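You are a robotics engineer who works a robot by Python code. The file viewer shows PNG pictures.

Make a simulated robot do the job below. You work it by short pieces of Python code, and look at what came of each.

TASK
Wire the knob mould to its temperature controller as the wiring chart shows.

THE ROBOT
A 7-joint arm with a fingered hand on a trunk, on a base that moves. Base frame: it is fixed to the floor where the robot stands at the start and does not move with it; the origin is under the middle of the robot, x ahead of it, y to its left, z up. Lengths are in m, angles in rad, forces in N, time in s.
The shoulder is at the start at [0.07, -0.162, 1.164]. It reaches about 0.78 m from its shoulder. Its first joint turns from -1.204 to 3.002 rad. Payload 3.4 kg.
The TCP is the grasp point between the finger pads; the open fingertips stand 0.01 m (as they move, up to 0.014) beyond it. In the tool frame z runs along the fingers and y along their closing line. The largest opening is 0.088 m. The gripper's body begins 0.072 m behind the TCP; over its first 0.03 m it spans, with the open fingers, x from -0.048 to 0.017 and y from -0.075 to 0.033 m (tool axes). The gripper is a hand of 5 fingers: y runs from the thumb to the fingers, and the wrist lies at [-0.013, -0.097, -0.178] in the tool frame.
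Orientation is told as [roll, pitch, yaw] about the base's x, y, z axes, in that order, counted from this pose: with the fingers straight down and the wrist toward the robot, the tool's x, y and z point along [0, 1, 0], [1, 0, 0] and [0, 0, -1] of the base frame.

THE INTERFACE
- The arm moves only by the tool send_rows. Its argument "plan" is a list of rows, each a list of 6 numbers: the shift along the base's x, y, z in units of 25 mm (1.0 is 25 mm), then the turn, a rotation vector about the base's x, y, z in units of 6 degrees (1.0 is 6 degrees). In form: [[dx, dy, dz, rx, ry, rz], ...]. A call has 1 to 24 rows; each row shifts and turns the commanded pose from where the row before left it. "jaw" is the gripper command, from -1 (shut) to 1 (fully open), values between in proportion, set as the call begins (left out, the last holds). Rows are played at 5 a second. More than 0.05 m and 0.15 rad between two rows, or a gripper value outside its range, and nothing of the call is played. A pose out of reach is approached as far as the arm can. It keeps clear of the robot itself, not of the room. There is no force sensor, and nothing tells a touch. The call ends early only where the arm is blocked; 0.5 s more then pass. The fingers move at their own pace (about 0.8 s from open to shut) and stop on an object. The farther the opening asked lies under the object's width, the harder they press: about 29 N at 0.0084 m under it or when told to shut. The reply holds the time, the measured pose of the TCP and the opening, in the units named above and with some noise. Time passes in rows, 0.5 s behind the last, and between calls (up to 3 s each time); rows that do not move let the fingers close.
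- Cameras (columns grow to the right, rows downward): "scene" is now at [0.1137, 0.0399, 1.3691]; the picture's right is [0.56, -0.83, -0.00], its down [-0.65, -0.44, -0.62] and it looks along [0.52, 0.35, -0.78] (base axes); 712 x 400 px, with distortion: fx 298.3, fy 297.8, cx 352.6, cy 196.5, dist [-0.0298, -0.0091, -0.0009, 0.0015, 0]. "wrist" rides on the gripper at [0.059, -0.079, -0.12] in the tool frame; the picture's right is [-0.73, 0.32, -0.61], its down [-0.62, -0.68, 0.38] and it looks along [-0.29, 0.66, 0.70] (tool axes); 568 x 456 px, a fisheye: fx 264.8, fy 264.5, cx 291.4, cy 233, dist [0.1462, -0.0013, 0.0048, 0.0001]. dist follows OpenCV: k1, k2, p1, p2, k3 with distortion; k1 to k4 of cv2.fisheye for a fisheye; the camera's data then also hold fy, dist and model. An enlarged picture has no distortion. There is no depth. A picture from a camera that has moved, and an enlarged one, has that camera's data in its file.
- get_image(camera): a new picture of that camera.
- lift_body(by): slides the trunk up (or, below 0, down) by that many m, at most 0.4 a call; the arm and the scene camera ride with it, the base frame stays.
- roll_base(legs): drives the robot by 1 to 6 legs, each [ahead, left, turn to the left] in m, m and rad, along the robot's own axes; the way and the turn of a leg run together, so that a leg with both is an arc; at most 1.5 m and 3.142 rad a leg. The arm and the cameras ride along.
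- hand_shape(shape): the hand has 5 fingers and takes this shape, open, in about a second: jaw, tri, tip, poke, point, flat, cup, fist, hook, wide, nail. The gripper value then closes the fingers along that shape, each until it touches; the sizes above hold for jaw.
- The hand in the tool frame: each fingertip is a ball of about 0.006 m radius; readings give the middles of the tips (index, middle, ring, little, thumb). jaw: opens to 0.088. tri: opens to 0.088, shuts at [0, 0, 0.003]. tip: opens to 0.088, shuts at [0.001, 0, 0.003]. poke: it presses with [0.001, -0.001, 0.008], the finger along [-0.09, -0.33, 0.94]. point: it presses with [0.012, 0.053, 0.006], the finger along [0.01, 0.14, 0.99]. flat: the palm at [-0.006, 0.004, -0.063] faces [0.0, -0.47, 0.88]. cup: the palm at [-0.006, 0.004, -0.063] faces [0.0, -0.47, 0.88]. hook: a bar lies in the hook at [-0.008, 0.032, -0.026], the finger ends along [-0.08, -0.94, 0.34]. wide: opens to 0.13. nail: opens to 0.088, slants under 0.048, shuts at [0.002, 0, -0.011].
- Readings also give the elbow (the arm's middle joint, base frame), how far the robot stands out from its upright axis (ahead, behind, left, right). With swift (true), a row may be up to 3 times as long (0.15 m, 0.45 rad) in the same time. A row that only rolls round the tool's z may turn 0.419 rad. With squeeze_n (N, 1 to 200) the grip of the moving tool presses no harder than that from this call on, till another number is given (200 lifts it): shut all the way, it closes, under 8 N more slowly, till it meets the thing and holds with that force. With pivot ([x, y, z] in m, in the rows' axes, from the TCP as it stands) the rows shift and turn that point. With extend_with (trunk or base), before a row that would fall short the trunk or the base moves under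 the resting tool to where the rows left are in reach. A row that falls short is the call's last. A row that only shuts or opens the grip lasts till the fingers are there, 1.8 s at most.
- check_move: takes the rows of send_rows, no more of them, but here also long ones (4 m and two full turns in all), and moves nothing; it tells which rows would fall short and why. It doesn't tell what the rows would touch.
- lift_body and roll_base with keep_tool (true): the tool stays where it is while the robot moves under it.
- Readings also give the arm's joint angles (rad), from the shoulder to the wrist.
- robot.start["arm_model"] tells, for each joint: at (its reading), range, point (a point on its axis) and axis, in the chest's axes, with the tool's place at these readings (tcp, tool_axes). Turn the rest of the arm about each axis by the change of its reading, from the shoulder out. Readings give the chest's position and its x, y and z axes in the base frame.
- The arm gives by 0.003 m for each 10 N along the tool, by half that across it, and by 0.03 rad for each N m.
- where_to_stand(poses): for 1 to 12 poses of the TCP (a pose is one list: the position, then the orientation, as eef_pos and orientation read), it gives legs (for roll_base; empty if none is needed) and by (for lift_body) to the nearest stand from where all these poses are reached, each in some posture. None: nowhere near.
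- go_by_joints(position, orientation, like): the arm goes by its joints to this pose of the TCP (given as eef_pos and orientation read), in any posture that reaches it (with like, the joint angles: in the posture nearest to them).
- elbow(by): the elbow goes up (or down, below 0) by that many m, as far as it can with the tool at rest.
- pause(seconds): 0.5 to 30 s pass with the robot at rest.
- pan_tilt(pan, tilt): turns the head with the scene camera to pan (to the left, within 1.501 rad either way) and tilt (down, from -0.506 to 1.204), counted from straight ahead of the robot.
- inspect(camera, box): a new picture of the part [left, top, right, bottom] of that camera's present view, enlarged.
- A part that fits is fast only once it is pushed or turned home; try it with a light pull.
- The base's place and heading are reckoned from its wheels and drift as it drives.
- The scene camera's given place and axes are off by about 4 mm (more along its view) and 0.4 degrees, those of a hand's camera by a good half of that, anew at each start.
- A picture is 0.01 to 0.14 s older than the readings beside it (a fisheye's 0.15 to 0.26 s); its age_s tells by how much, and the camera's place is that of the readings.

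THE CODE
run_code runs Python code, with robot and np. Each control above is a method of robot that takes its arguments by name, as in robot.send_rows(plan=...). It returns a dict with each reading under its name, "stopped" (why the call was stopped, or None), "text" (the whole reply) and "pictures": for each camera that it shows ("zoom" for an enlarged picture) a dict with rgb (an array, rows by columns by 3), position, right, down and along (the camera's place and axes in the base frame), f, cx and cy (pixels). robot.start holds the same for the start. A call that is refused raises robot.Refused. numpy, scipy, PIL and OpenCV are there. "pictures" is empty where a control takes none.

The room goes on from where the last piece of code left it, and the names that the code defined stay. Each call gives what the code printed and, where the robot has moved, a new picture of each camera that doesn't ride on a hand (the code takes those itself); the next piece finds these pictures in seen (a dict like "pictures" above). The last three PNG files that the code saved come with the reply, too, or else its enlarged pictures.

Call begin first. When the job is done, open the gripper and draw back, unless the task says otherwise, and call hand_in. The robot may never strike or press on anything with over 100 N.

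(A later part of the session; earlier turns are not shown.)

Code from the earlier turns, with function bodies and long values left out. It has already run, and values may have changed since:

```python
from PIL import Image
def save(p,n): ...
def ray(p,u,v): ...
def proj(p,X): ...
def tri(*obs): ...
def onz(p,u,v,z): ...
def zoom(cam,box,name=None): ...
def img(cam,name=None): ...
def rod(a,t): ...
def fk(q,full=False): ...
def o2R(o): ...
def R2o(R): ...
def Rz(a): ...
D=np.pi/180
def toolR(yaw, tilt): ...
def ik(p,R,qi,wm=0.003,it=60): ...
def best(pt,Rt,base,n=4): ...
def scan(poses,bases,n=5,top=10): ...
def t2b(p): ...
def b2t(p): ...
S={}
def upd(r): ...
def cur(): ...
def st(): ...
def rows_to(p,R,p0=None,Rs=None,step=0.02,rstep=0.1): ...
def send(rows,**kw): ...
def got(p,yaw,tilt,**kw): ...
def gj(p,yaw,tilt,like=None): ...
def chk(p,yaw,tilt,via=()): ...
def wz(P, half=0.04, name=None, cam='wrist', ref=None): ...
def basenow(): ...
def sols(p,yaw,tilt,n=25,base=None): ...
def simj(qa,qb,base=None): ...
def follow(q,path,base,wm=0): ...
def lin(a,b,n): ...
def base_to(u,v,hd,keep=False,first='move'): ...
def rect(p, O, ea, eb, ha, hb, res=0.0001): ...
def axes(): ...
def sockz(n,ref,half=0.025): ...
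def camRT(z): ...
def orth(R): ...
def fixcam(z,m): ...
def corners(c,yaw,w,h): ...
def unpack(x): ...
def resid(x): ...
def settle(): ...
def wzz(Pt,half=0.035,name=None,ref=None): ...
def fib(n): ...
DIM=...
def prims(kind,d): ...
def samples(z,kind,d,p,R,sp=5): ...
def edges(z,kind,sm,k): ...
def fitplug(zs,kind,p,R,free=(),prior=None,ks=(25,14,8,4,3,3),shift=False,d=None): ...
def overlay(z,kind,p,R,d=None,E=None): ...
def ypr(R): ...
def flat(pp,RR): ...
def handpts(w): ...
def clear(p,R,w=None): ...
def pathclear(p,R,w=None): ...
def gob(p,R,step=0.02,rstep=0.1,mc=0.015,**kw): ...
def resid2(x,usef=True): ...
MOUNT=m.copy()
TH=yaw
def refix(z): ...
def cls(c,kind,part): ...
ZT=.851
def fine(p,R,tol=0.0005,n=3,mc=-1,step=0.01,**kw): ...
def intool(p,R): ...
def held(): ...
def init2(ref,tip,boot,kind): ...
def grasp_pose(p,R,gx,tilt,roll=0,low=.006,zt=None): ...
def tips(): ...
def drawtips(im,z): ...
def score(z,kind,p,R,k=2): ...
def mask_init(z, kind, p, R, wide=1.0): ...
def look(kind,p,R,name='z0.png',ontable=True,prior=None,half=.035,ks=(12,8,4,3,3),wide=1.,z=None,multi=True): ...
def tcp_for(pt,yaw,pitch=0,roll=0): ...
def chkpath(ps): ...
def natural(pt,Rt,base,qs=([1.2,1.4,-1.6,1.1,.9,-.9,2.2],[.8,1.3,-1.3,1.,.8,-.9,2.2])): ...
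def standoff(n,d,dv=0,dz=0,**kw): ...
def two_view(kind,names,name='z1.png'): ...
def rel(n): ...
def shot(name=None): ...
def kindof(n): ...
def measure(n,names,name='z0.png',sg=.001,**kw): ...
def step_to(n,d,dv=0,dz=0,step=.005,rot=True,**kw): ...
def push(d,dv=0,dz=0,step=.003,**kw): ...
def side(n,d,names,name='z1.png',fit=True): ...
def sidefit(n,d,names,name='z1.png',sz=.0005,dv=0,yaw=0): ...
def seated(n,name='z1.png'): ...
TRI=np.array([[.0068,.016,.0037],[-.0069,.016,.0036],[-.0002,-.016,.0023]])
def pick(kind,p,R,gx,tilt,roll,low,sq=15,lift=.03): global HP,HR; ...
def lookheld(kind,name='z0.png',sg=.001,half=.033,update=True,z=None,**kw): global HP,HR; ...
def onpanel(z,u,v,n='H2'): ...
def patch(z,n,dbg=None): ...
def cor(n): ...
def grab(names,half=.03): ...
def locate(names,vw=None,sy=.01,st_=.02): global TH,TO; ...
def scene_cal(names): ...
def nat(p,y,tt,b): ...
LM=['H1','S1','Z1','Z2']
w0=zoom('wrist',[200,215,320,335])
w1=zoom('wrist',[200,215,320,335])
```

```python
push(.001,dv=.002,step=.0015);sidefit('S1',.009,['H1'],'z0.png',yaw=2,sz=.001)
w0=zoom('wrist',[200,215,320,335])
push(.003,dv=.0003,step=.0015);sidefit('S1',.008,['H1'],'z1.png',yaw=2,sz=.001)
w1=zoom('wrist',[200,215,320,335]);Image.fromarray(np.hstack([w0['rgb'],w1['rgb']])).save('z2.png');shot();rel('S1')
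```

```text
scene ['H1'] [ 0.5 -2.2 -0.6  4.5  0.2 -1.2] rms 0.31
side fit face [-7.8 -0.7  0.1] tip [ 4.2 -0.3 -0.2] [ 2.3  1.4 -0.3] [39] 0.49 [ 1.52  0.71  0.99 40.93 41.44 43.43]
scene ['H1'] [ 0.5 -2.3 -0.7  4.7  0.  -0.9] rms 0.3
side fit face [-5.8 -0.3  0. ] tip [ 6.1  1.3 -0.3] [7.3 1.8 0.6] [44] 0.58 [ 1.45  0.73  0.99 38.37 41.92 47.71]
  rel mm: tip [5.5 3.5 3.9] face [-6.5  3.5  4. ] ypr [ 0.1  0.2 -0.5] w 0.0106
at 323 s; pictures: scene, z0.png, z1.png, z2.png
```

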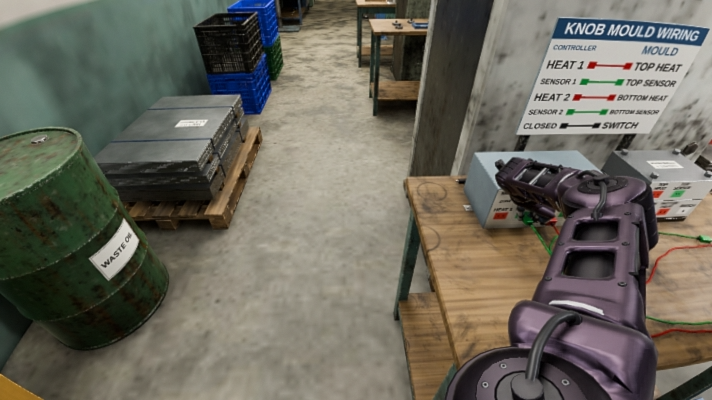

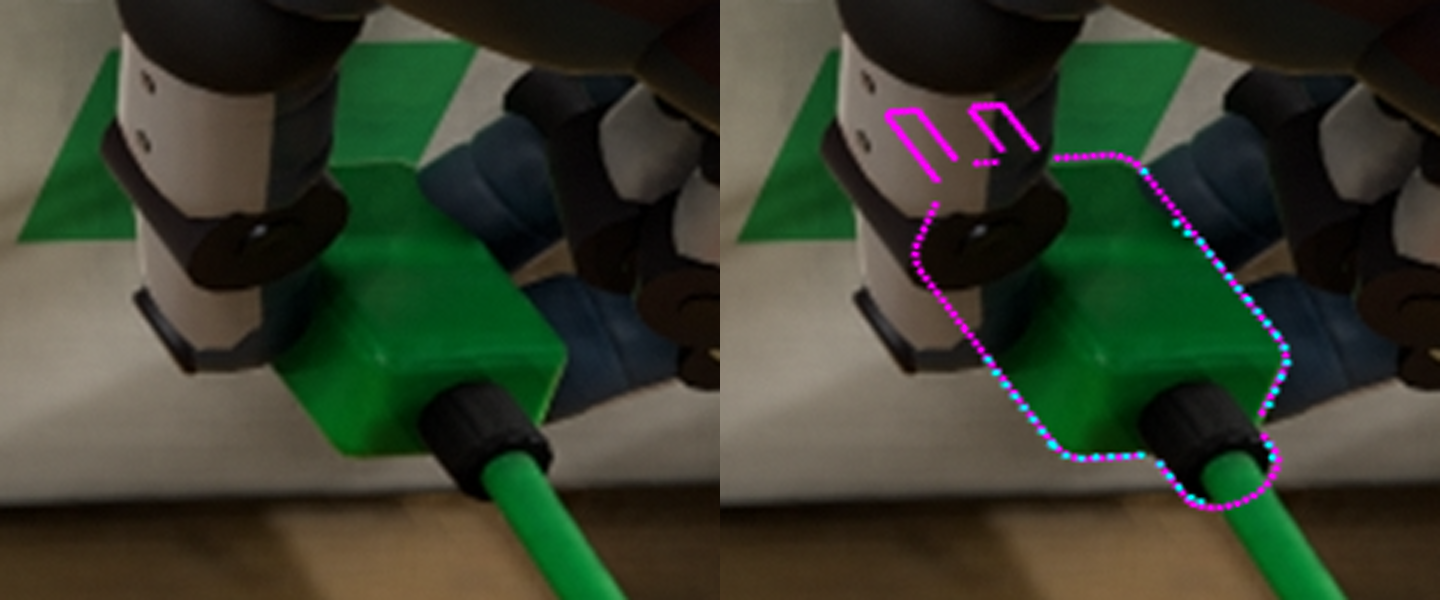

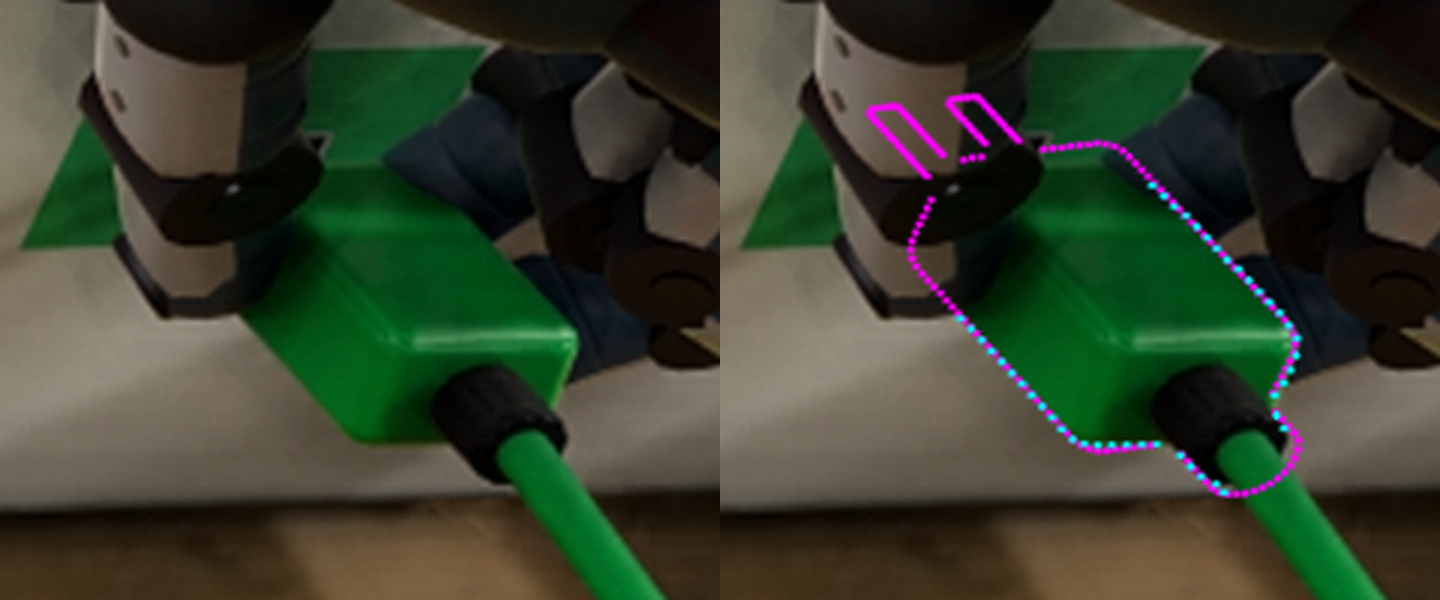

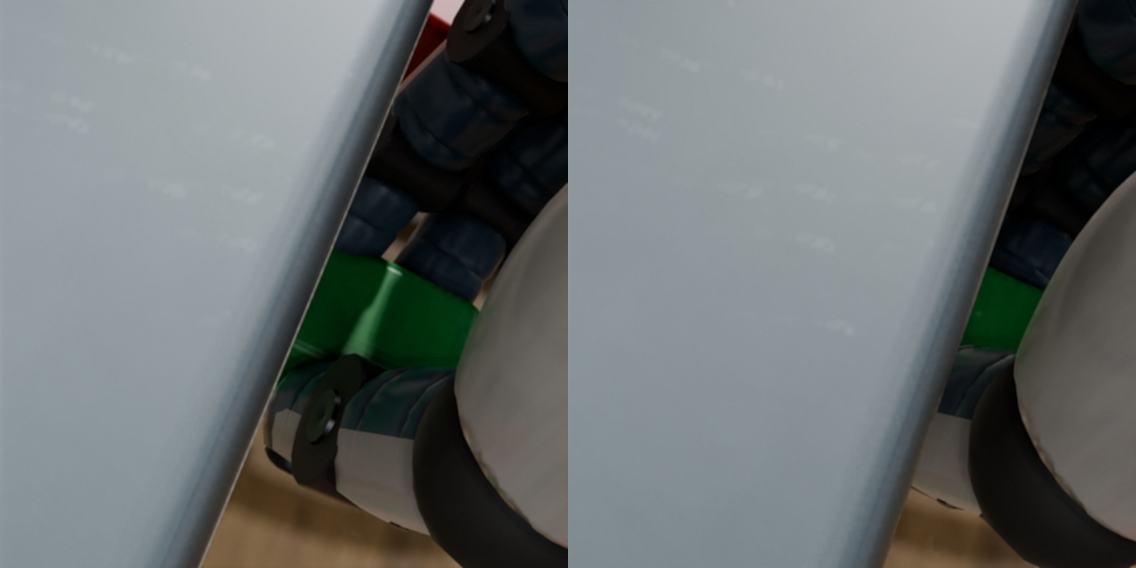

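```python
push(-.007,dv=-.001,step=.0015);side('S1',.012,['H1'],'z1.png');print(S['width'])
push(-.008,step=.002);side('S1',.016,['H1'],'z2.png');print(S['width'])
push(-.025,step=.004);measure('S1',LM,sg=.004)
```

```text
scene ['H1'] [ 0.5 -2.2 -0.6  4.6  0.1 -1.1] rms 0.31
0.0101
scene ['H1'] [ 0.5 -2.2 -0.6  4.6  0.  -1.1] rms 0.31
0.0109
located ['H1', 'S1', 'Z1', 'Z2'] shift mm [-0.26  1.12  1.46] yaw 0.07 rms 1.82
plug [ 0.8276 -0.0572  0.9046] [ 6.8  6.1 -1.2] [132] 0.63 [ 0.26  1.14  1.8  40.51 22.95 16.97]
 slip mm [-7.18  0.44 -2.21] deg(plug axes) [-1.1  5.8  6.7] grip in plug [-8.   1.  -0.7]
  rel mm: tip [-38.2   4.1   2. ] face [-50.1   2.7   3.3] ypr [ 6.8  6.1 -1.2] w 0.0118
at 329 s; pictures: scene, z1.png, z2.png, z0.png
```

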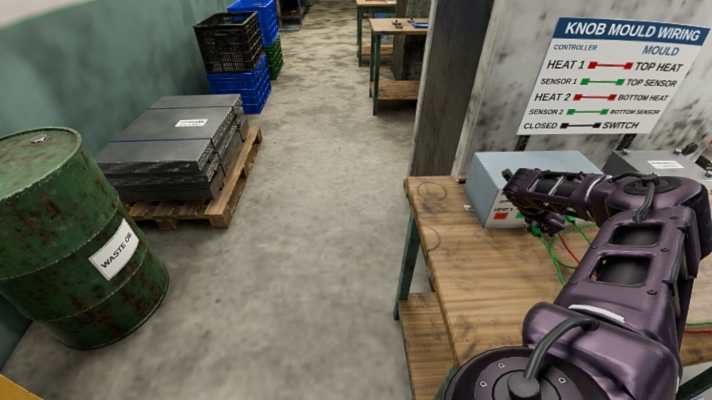

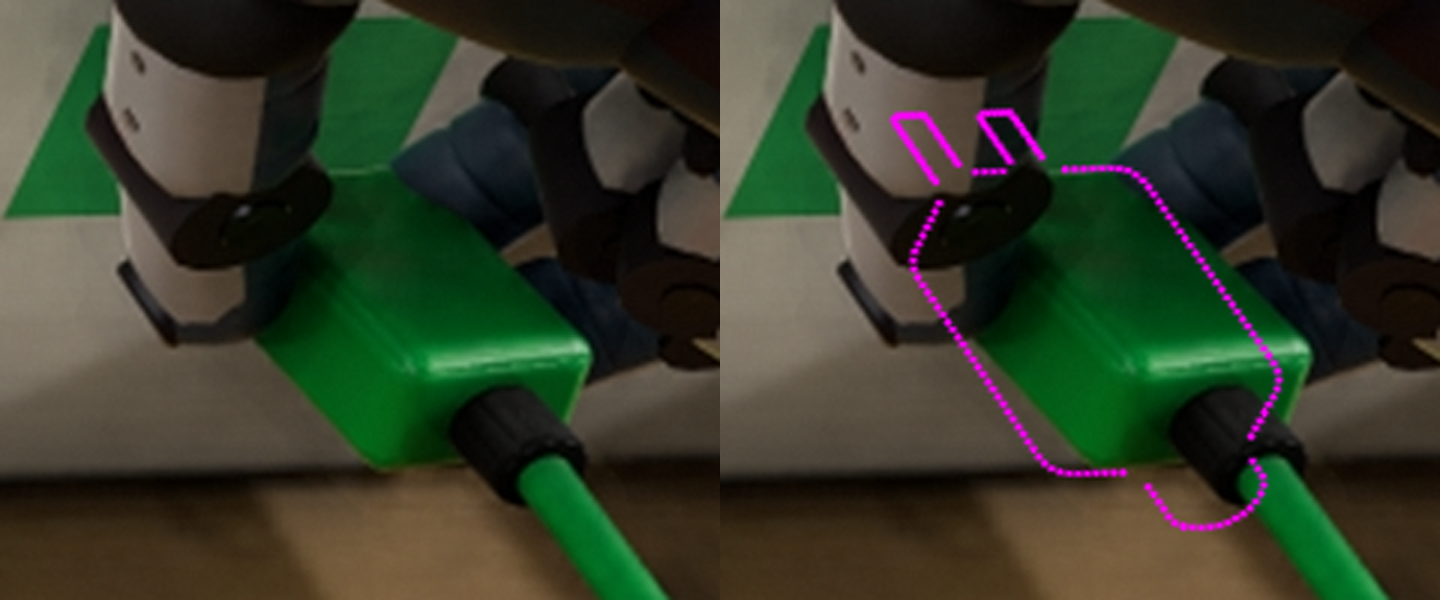

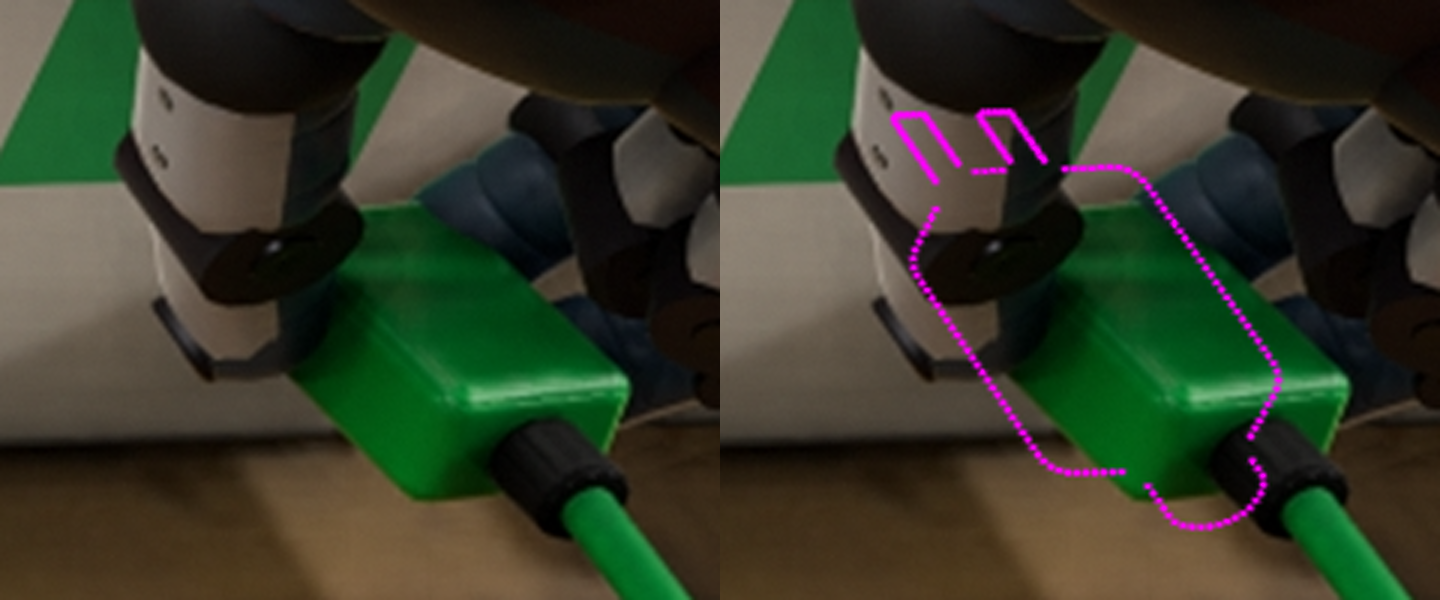

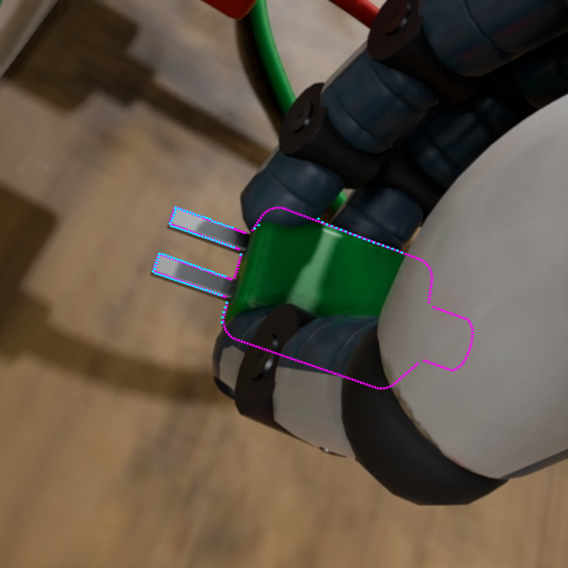

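```python
def lowest():
    pc,Rc=cur();f=np.array(S['fingertips'])[[0,1,4]];return (pc+f@Rc.T)[:,2].min()-.006
def setdown(kind,u,v,yaw,jaw,via=None):
    zc=ZT+DIM[kind]['H']/2
    gob(*tcp_for([u,v,zc+.02],yaw),step=.012,rstep=.08,mc=.005);settle();lookheld(kind,'z0.png',sg=.002)
    pp,RR=tcp_for([u,v,zc+.0008],yaw)
    f=np.array(S['fingertips'])[[0,1,4]];lo=(pp+f@RR.T)[:,2].min()-.006;print('finger gap',lo-ZT)
    if lo<ZT: pp=pp+[0,0,ZT-lo]
    send([[0]*6],jaw=-1,squeeze_n=8)
    gob(pp,RR,step=.004,mc=-1);settle();st()
    send([[0]*6]*3,jaw=jaw);settle()
    p,R=held();pc,Rc=cur();gob(pc+[0,0,.02],Rc,step=.007,mc=-1);settle()
    return look(kind,p,R,'z1.png',half=.04,wide=1.5)
push(-.03,dz=.015,step=.008)
p1,R1_,z=setdown('g',.775,.015,15,-0.25);shot('w.png')
```

```text
plug [0.7769 0.0142 0.878 ] [12.6  0.6  0.1] [145] 0.51 [ 0.37  0.64  1.25 30.66 19.01 13.72]
 slip mm [0.26 0.47 0.57] deg(plug axes) [ 0.   0.5 -2.8] grip in plug [-7.6  1.4  0.1]
finger gap -0.001390195202379485
tcp(t) [0.766  0.0093 0.8623] yaw 8.1 tilt 17.1 roll 0.8 w 0.0113 q [0.923, 1.777, -1.765, 1.696, 0.716, -0.993, 2.683] elbow [0.52 0.04 1.22] stopped None
plug [0.7736 0.0136 0.8584] [14.  -0.3 -1.2] [141] 0.76 [ 0.22  0.35  0.82 24.82 21.67 11.52]
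at 341 s; pictures: scene, z0.png, z1.png, w.png
```

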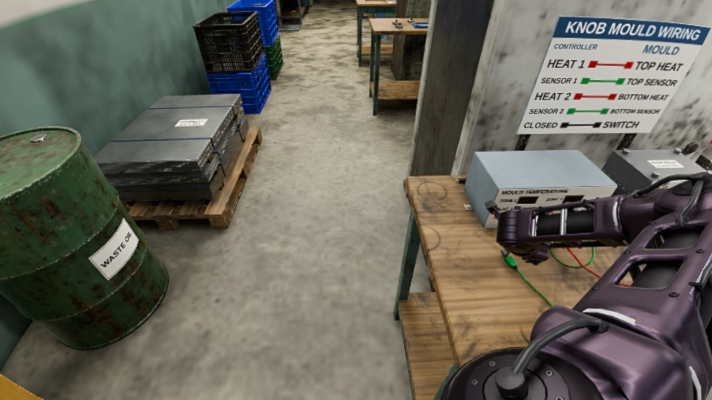

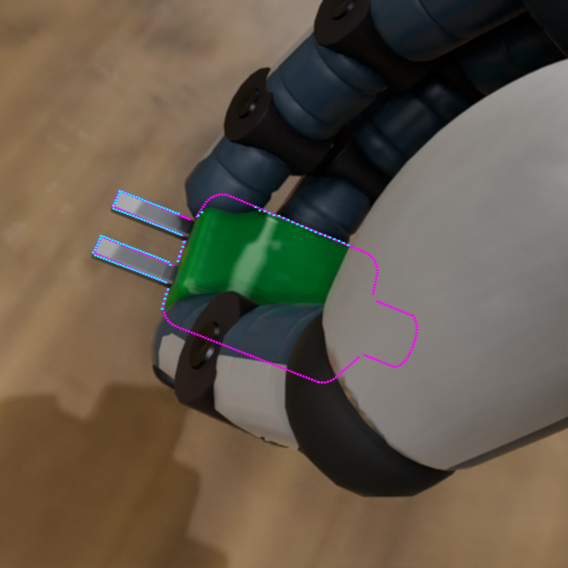

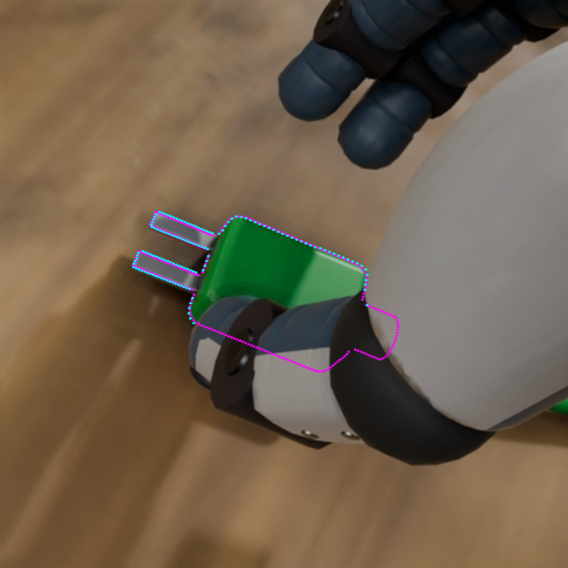

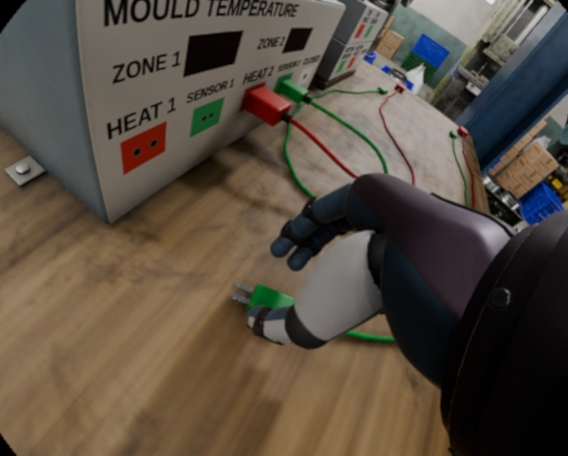

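```python
pick('g',p1,R1_,.016,20,4,.0056,sq=15)
```

```text
tip heights [10.2  5.6  7.3]
plug [0.7741 0.0131 0.8582] [13.1  0.2 -1. ] [188] 0.69 [ 0.22  0.23  0.51 18.61 15.91 10.76]
tip heights [10.2  5.6  7.3]
tcp(t) [0.7578 0.0117 0.861 ] yaw 13.2 tilt 20.1 roll 4.0 w 0.033 q [0.888, 1.777, -1.836, 1.752, 0.496, -0.962, 2.85] elbow [0.52 0.04 1.23] stopped None
0.0118 [ 0.0083  0.0093  0.004  -0.0077  0.0109  0.0026  0.0009 -0.0146  0.0022]
plug [0.7732 0.0181 0.8584] [18.3 -0.7 -1.7] [179] 0.71 [ 0.28  0.27  0.59 21.46 16.62 13.37]
grip in plug [-15.2  -0.6   1.3]
plug [0.7733 0.0167 0.8863] [17.9 -0.9 -3. ] [183] 0.66 [ 0.24  0.26  0.54 21.2  16.27 12.04]
 slip mm [-0.03  0.58 -0.4 ] deg(plug axes) [-1.2 -0.3 -0.5] grip in plug [-15.7  -0.8   0.8]
0.0117
at 347 s; pictures: scene, z0.png, z1.png, z2.png
```

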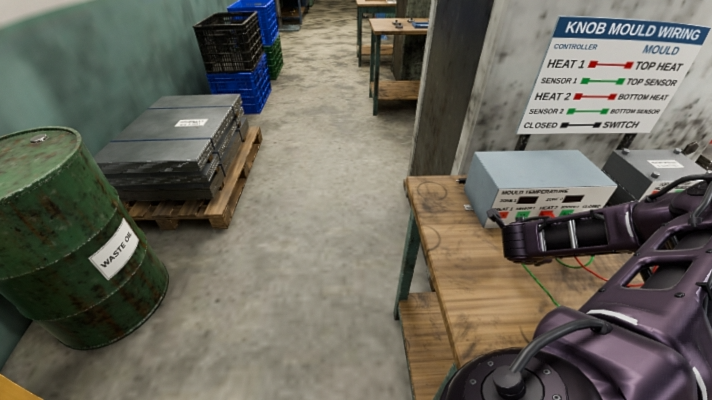

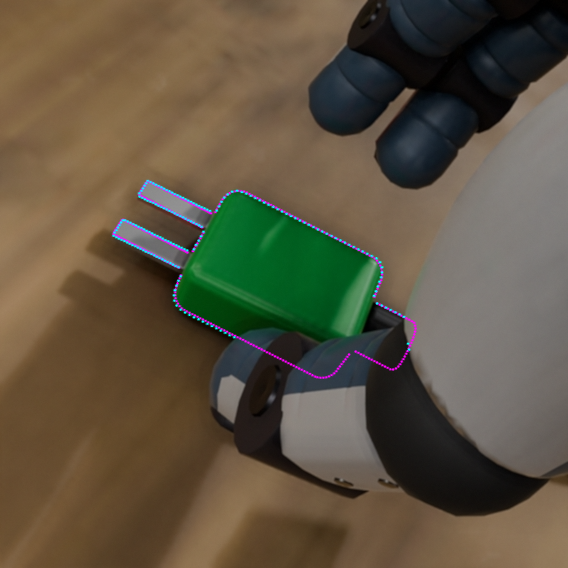

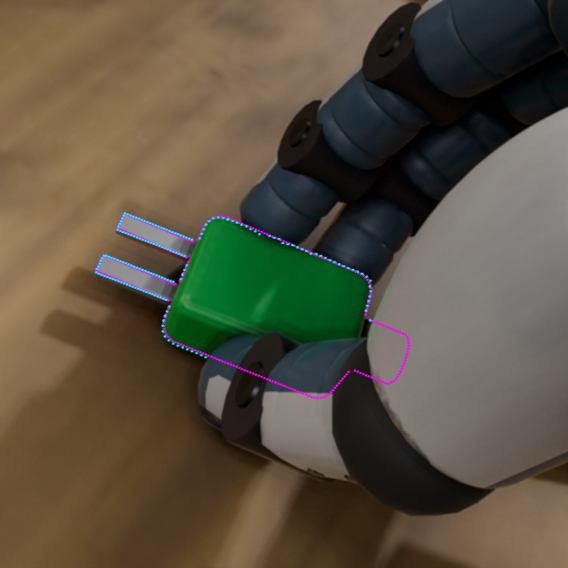

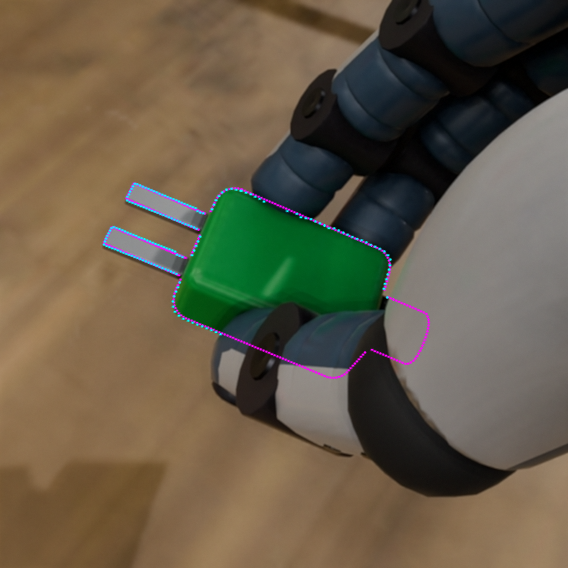

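```python
path=[tcp_for([.80,-.03,.925],5),standoff('S1',.062)]
if chkpath(path+[standoff('S1',-.01)]):
    for pp,RR in path: gob(pp,RR,step=.012,rstep=.06,mc=.008)
    settle();measure('S1',LM,sg=.0006)
    step_to('S1',.036);measure('S1',LM,sg=.0006,multi=False);st()
    p2,R2=two_view('g',['H1','Z1'])
    step_to('S1',.02,rot=False);measure('S1',LM,sg=.0006,multi=False)
```

```text
every row is in reach

located ['H1', 'S1', 'Z1', 'Z2'] shift mm [-0.36  1.47 -0.26] yaw -0.01 rms 1.06
plug [ 0.8161 -0.0604  0.9001] [-0.   0.  -0.2] [184] 0.65 [ 0.19  0.3   0.6  24.56 21.49 14.9 ]
 slip mm [-0.04  0.26  0.22] deg(plug axes) [-0.2  0.3 -0.4] grip in plug [-15.7  -0.6   0.9]
  rel mm: tip [-49.6  -0.5  -1.2] face [-61.6  -0.5  -1.2] ypr [-0.   0.  -0.2] w 0.0117
located ['H1', 'S1', 'Z1', 'Z2'] shift mm [ 0.89 -1.04  0.45] yaw -0.02 rms 1.35
plug [ 0.8421 -0.0599  0.9011] [-0.   0.2 -0.4] [185] 0.63 [ 0.18  0.29  0.58 24.64 21.59 14.94]
 slip mm [-0.03  0.1   0.17] deg(plug axes) [-0.3  0.1 -0. ] grip in plug [-15.7  -0.5   1. ]
  rel mm: tip [-23.6  -0.   -0.3] face [-35.6  -0.   -0.3] ypr [-0.   0.2 -0.4] w 0.0117
tcp(t) [ 0.8255 -0.062   0.9049] yaw -4.1 tilt 19.1 roll 1.1 w 0.0117 q [0.918, 1.684, -1.625, 1.253, 1.0, -0.983, 2.41] elbow [0.54 0.05 1.22] stopped None
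scene ['H1'] [ 0.1 -2.7 -0.5  5.5 -0.6 -1.5] rms 0.25
two-view [ 0.8421 -0.0598  0.9012] [-0.4  0.4 -0.2] [203, 43] 0.69 [ 0.11  0.2   0.39 17.32 12.66  8.63] diff [0.04 0.08 0.09]
located ['H1', 'S1', 'Z1', 'Z2'] shift mm [ 0.51 -0.   -0.89] yaw 0.07 rms 1.78
plug [ 0.8577 -0.0604  0.9017] [-0.1  0.3 -0.6] [182] 0.63 [ 0.17  0.31  0.62 26.79 25.46 18.03]
 slip mm [-0.05  0.07  0.11] deg(plug axes) [-0.1  0.1 -0.1] grip in plug [-15.7  -0.5   1.1]
  rel mm: tip [-8.  -0.6  0.3] face [-20.   -0.5   0.4] ypr [-0.1  0.3 -0.6] w 0.0117
at 355 s; pictures: scene, z1.png, z0.png
```

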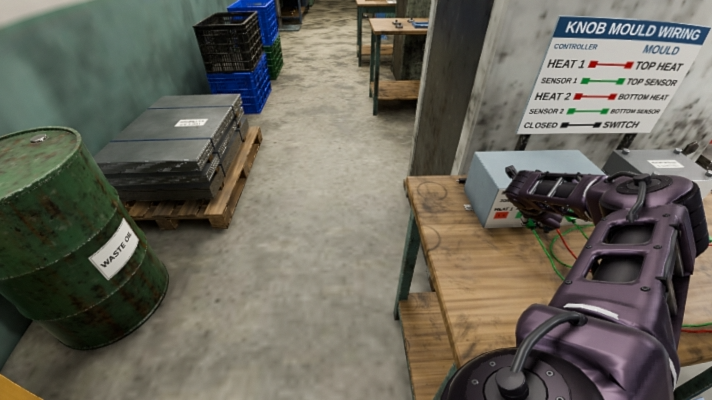

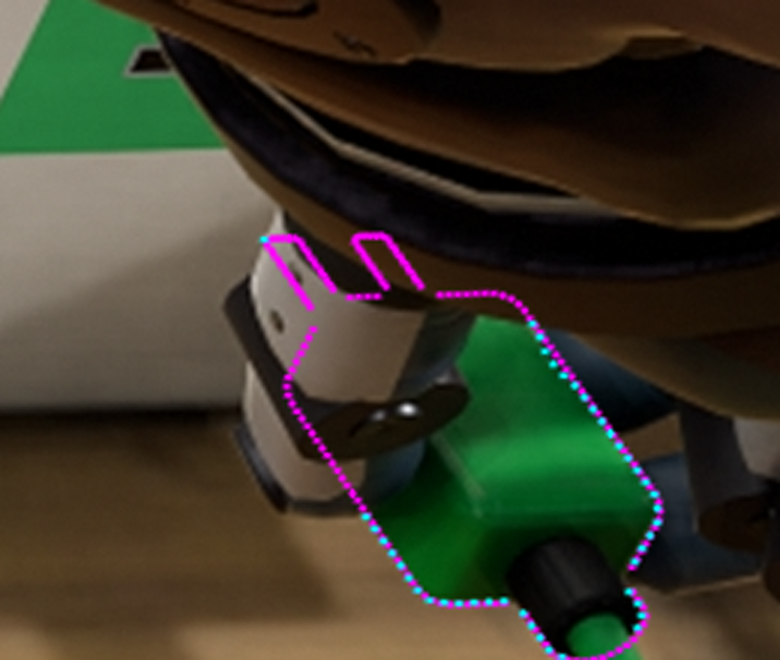

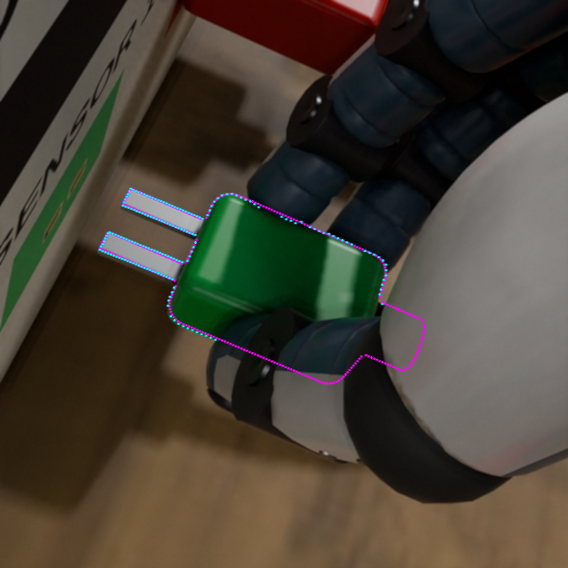

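```python
def wv(): return zoom('wrist',[200,215,320,335])['rgb']
push(.0065,dv=.0005,dz=-.0002,step=.002);a=wv();measure('S1',LM,sg=.0006,multi=False,update=False,name=None)
push(.005,dv=.0002,step=.0017);b=wv();lookheld('g',None,multi=False,update=False)
Image.fromarray(np.hstack([a,b])).save('z0.png')
```

```text
located ['H1', 'Z1'] shift mm [-0.96  0.67  0.96] yaw 0.01 rms 3.13
plug [ 0.8649 -0.06    0.901 ] [-0.2  0.3 -0.6] [179] 0.62 [ 0.12  0.25  0.48 20.6  17.07 11.44]
 slip mm [-0.01  0.05  0.09] deg(plug axes) [-0.1 -0.1 -0. ] grip in plug [-15.7  -0.4   1.2]
  rel mm: tip [-0.8 -0.1 -0.4] face [-12.8  -0.1  -0.3] ypr [-0.2  0.4 -0.6] w 0.0117
plug [ 0.8684 -0.0598  0.9021] [ 1.2 -3.6  0.7] [141] 0.53 [ 0.24  0.49  0.95 29.64 30.61 22.31]
 slip mm [ 0.44 -0.23 -1.63] deg(plug axes) [ 1.3 -4.   1.5] grip in plug [-15.2  -0.4  -0.3]
at 358 s; pictures: scene, z0.png
```

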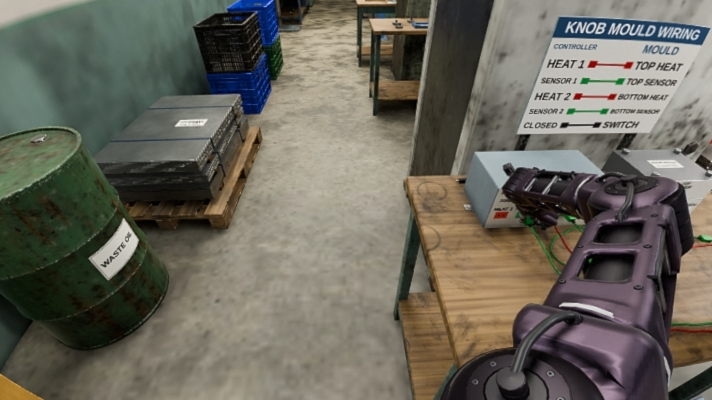

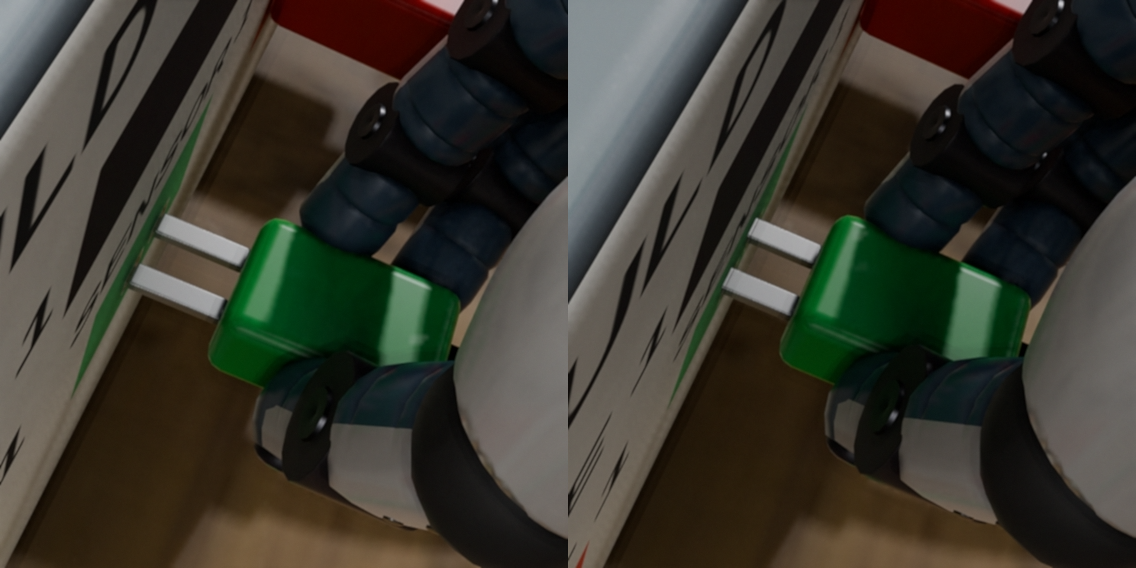

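```python
send([[0]*6],jaw=-1,squeeze_n=24)
ims=[]
for d_ in(.005,.004,.004):
    push(d_,dv=.0006,step=.0015);shot();rel('S1');ims.append(wv())
Image.fromarray(np.hstack(ims)).save('z0.png')
sidefit('S1',0.001,['H1'],'z1.png');
```

```text
rel mm: tip [6.2 0.  1.4] face [-5.8  0.1  1.4] ypr [-0.2  0.4 -0.7] w 0.0088
  rel mm: tip [9.7 1.2 0.7] face [-2.3  1.2  0.8] ypr [-0.2  0.3 -0.6] w 0.0099
  rel mm: tip [13.8  0.9  0.7] face [1.8 0.9 0.8] ypr [-0.2  0.5 -0.8] w 0.0099
scene ['H1'] [-0.  -2.6 -0.5  5.1 -0.8 -1.4] rms 0.25
side fit face [-2.1 -0.1  0. ] tip [ 9.9 -1.  -0.2] [-4.1  0.8  0.5] [33] 0.31 [ 1.19  0.57  0.5  39.63 40.28 36.08]
at 364 s; pictures: scene, z0.png, z1.png
```

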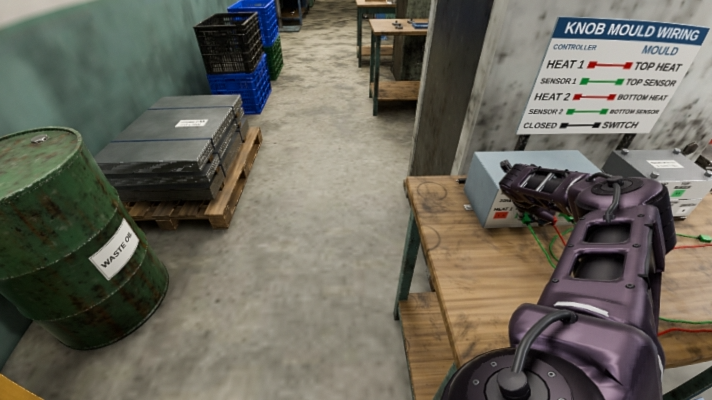

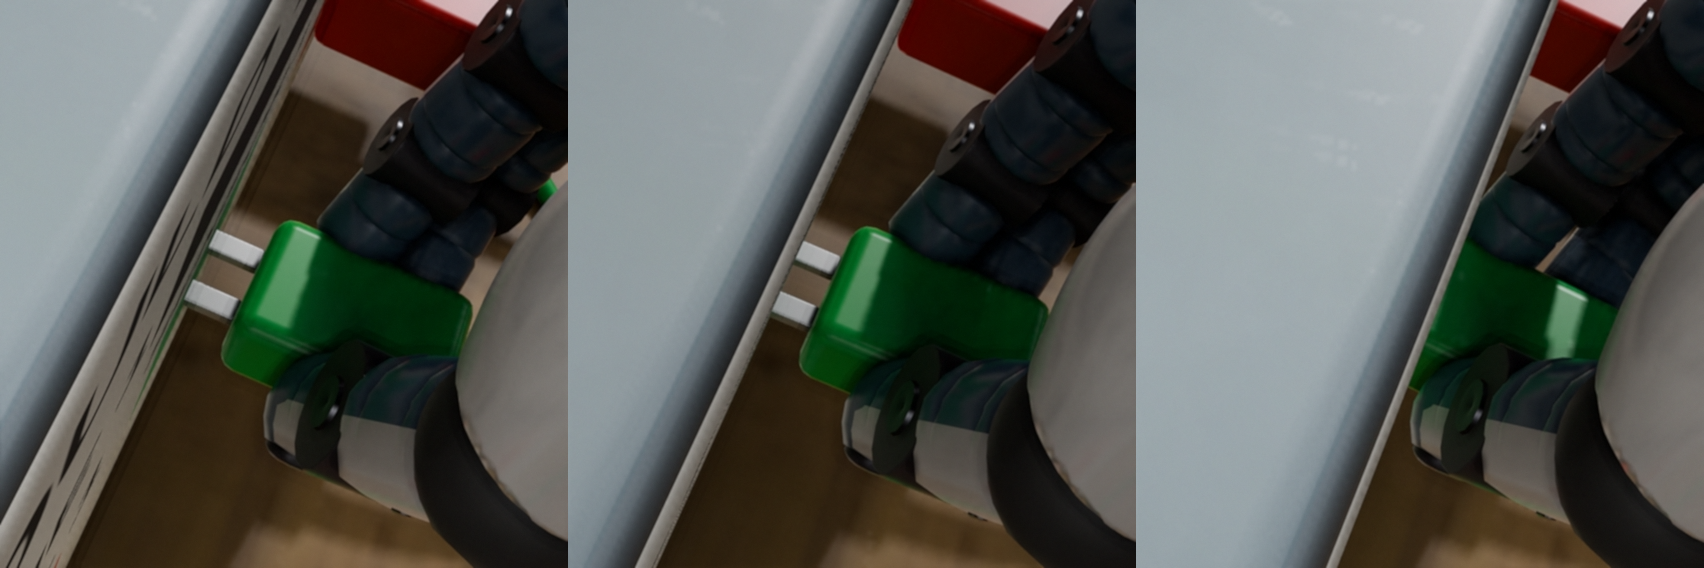

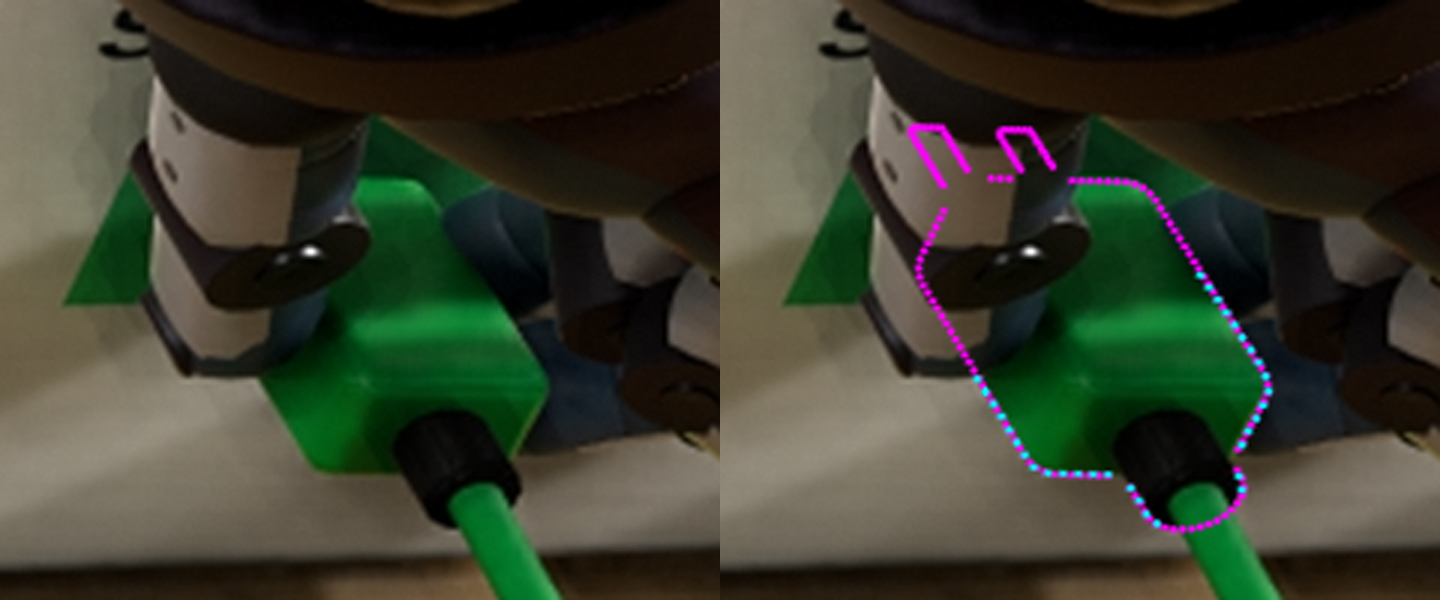

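```python
push(.003,dv=-.001,step=.001);sidefit('S1',0.0,['H1'],'z0.png')
push(.002,step=.001);sidefit('S1',0.0,['H1'],'z0.png')
def release(jaw,back=.005):
    push(-back,step=.002);send([[0]*6]*3,jaw=jaw);settle()
    push(-.012,dz=.022,step=.005);push(-.06,dz=.015,step=.012);st()
release(-0.3)
locate(['H1','CL','Z1','Z2']);seated('S1');shot('w.png')
```

```text
scene ['H1'] [-0.1 -2.6 -0.6  5.  -0.8 -1.4] rms 0.27
side fit face [-0.2 -0.4 -0. ] tip [11.8 -0.4 -0.3] [-0.3  1.6  0.8] [40] 0.51 [ 0.92  0.49  0.5  37.63 27.68 28.95]
scene ['H1'] [-0.1 -2.6 -0.7  5.  -0.8 -1.2] rms 0.26
side fit face [-0.1 -0.6 -0. ] tip [11.9 -0.7 -0.2] [-0.6  0.8  0.5] [38] 0.45 [ 0.94  0.51  0.5  38.27 28.72 29.12]
tcp(t) [ 0.7926 -0.0611  0.943 ] yaw -4.3 tilt 19.1 roll 1.1 w 0.0316 q [0.934, 1.859, -1.562, 1.491, 0.97, -1.079, 2.424] elbow [0.51 0.02 1.24] stopped None
located ['H1', 'CL', 'Z1', 'Z2'] shift mm [-0.35 -0.97  0.28] yaw 0.09 rms 1.4
S1 face [-0.02 -0.13  0.21] [-1.   1.5  1.5] [96] 0.6 [ 0.18  0.16  0.35 37.31 28.87 13.75]
at 375 s; pictures: scene, z0.png, z1.png, w.png
```

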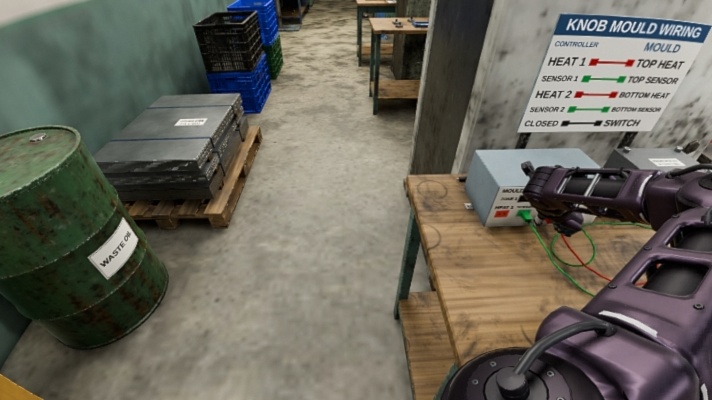

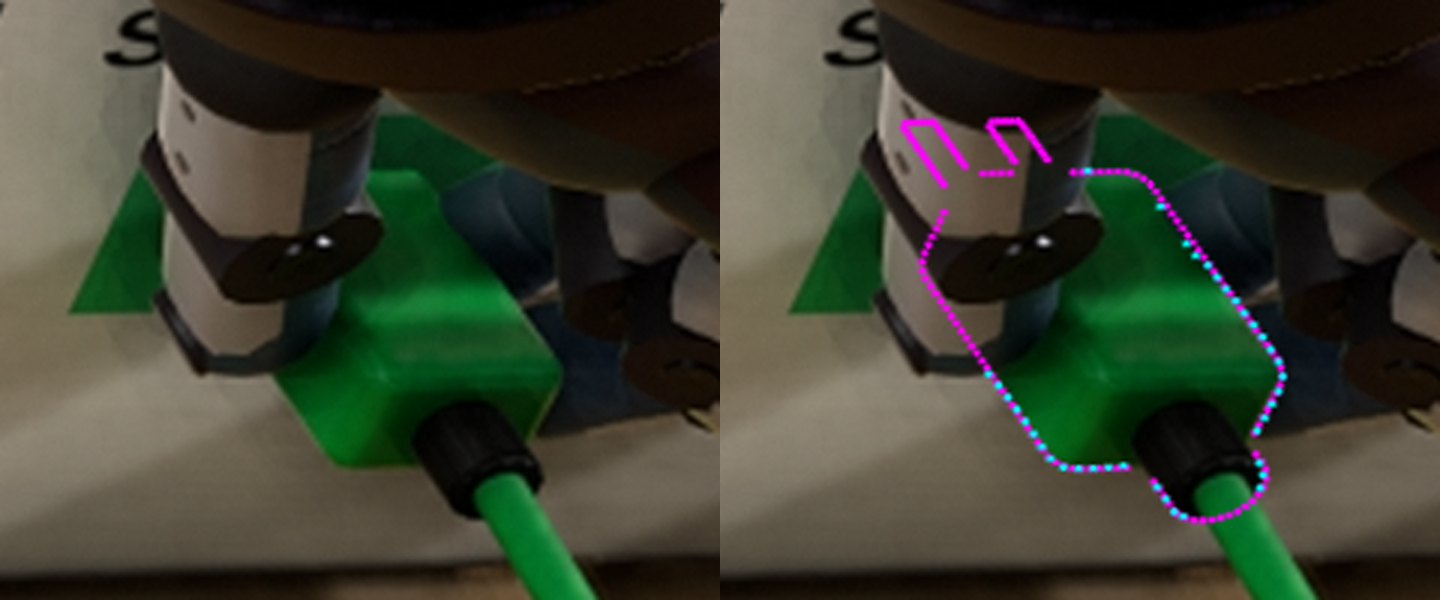

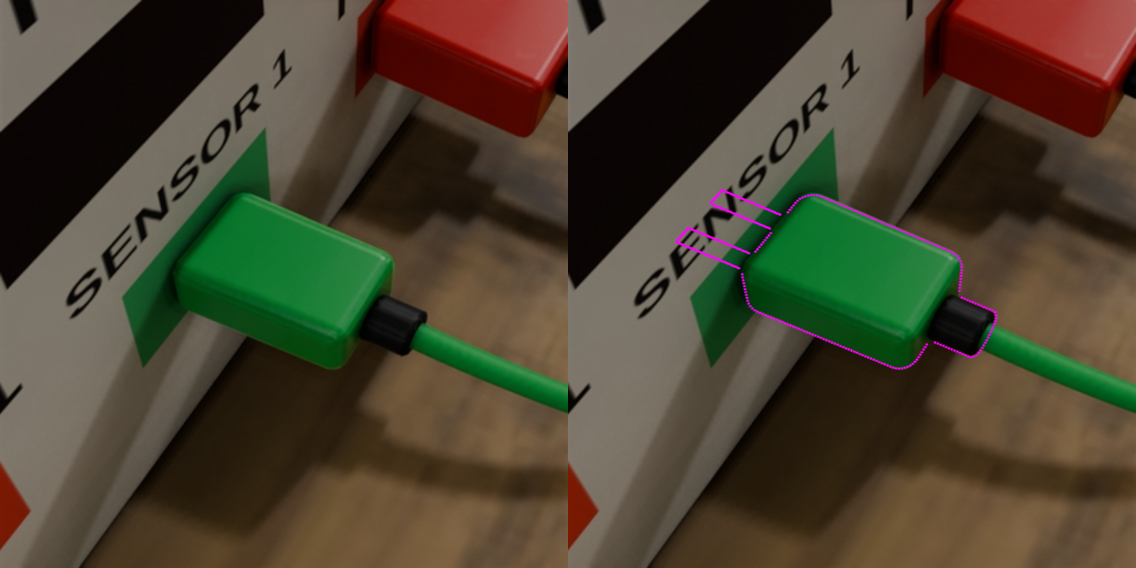

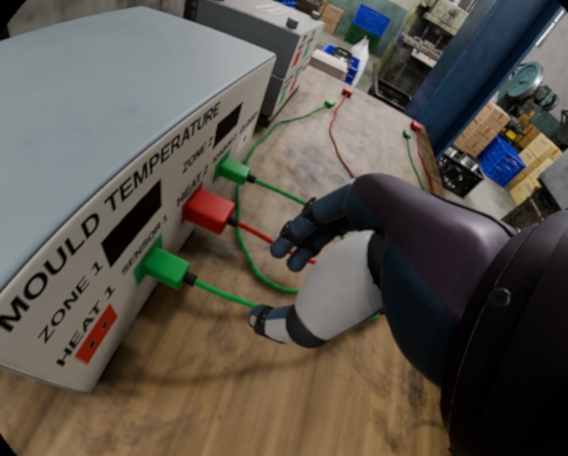

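```python
got([.74,-.04,1.01],50,22,jaw=0.0)
base_to(.08,.38,30);st()
upd(robot.pan_tilt(pan=-55*D,tilt=0.8))
TRI[:,1]=[.016,.016,-.016]
p1,R1_=t2b([.561,.037,.860]),Rz(TH+90*D)
gp,gR=grasp_pose(p1,R1_,.019,22,2.5,.0066)
gob(gp+[0,0,.06],gR);settle();st()
ref=fixcam(shot('w.png'),MOUNT)
p1,R1_,z=look('r',p1,R1_,half=.05,wide=1.6)
```

```text
base [0.0844 0.3831] 29.8 None
tcp(t) [ 0.5589 -0.108   1.0075] yaw 42.4 tilt 21.9 roll -0.4 w 0.0433 q [0.606, 2.241, -1.656, 1.689, 1.086, 0.005, 1.765] elbow [0.27 0.   1.35] stopped None
tip heights [11.6  6.6  8.9]
tcp(t) [0.5603 0.0166 0.9233] yaw 89.9 tilt 22.1 roll 2.7 w 0.0433 q [0.707, 2.004, -1.791, 1.651, 0.749, 0.408, 1.407] elbow [ 0.31 -0.01  1.29] stopped None
plug [0.5579 0.0372 0.8593] [90.2  1.  -0.6] [142] 0.38 [ 0.21  0.17  0.59 15.93 17.52  7.47]
at 385 s; pictures: scene, w.png, z0.png
```

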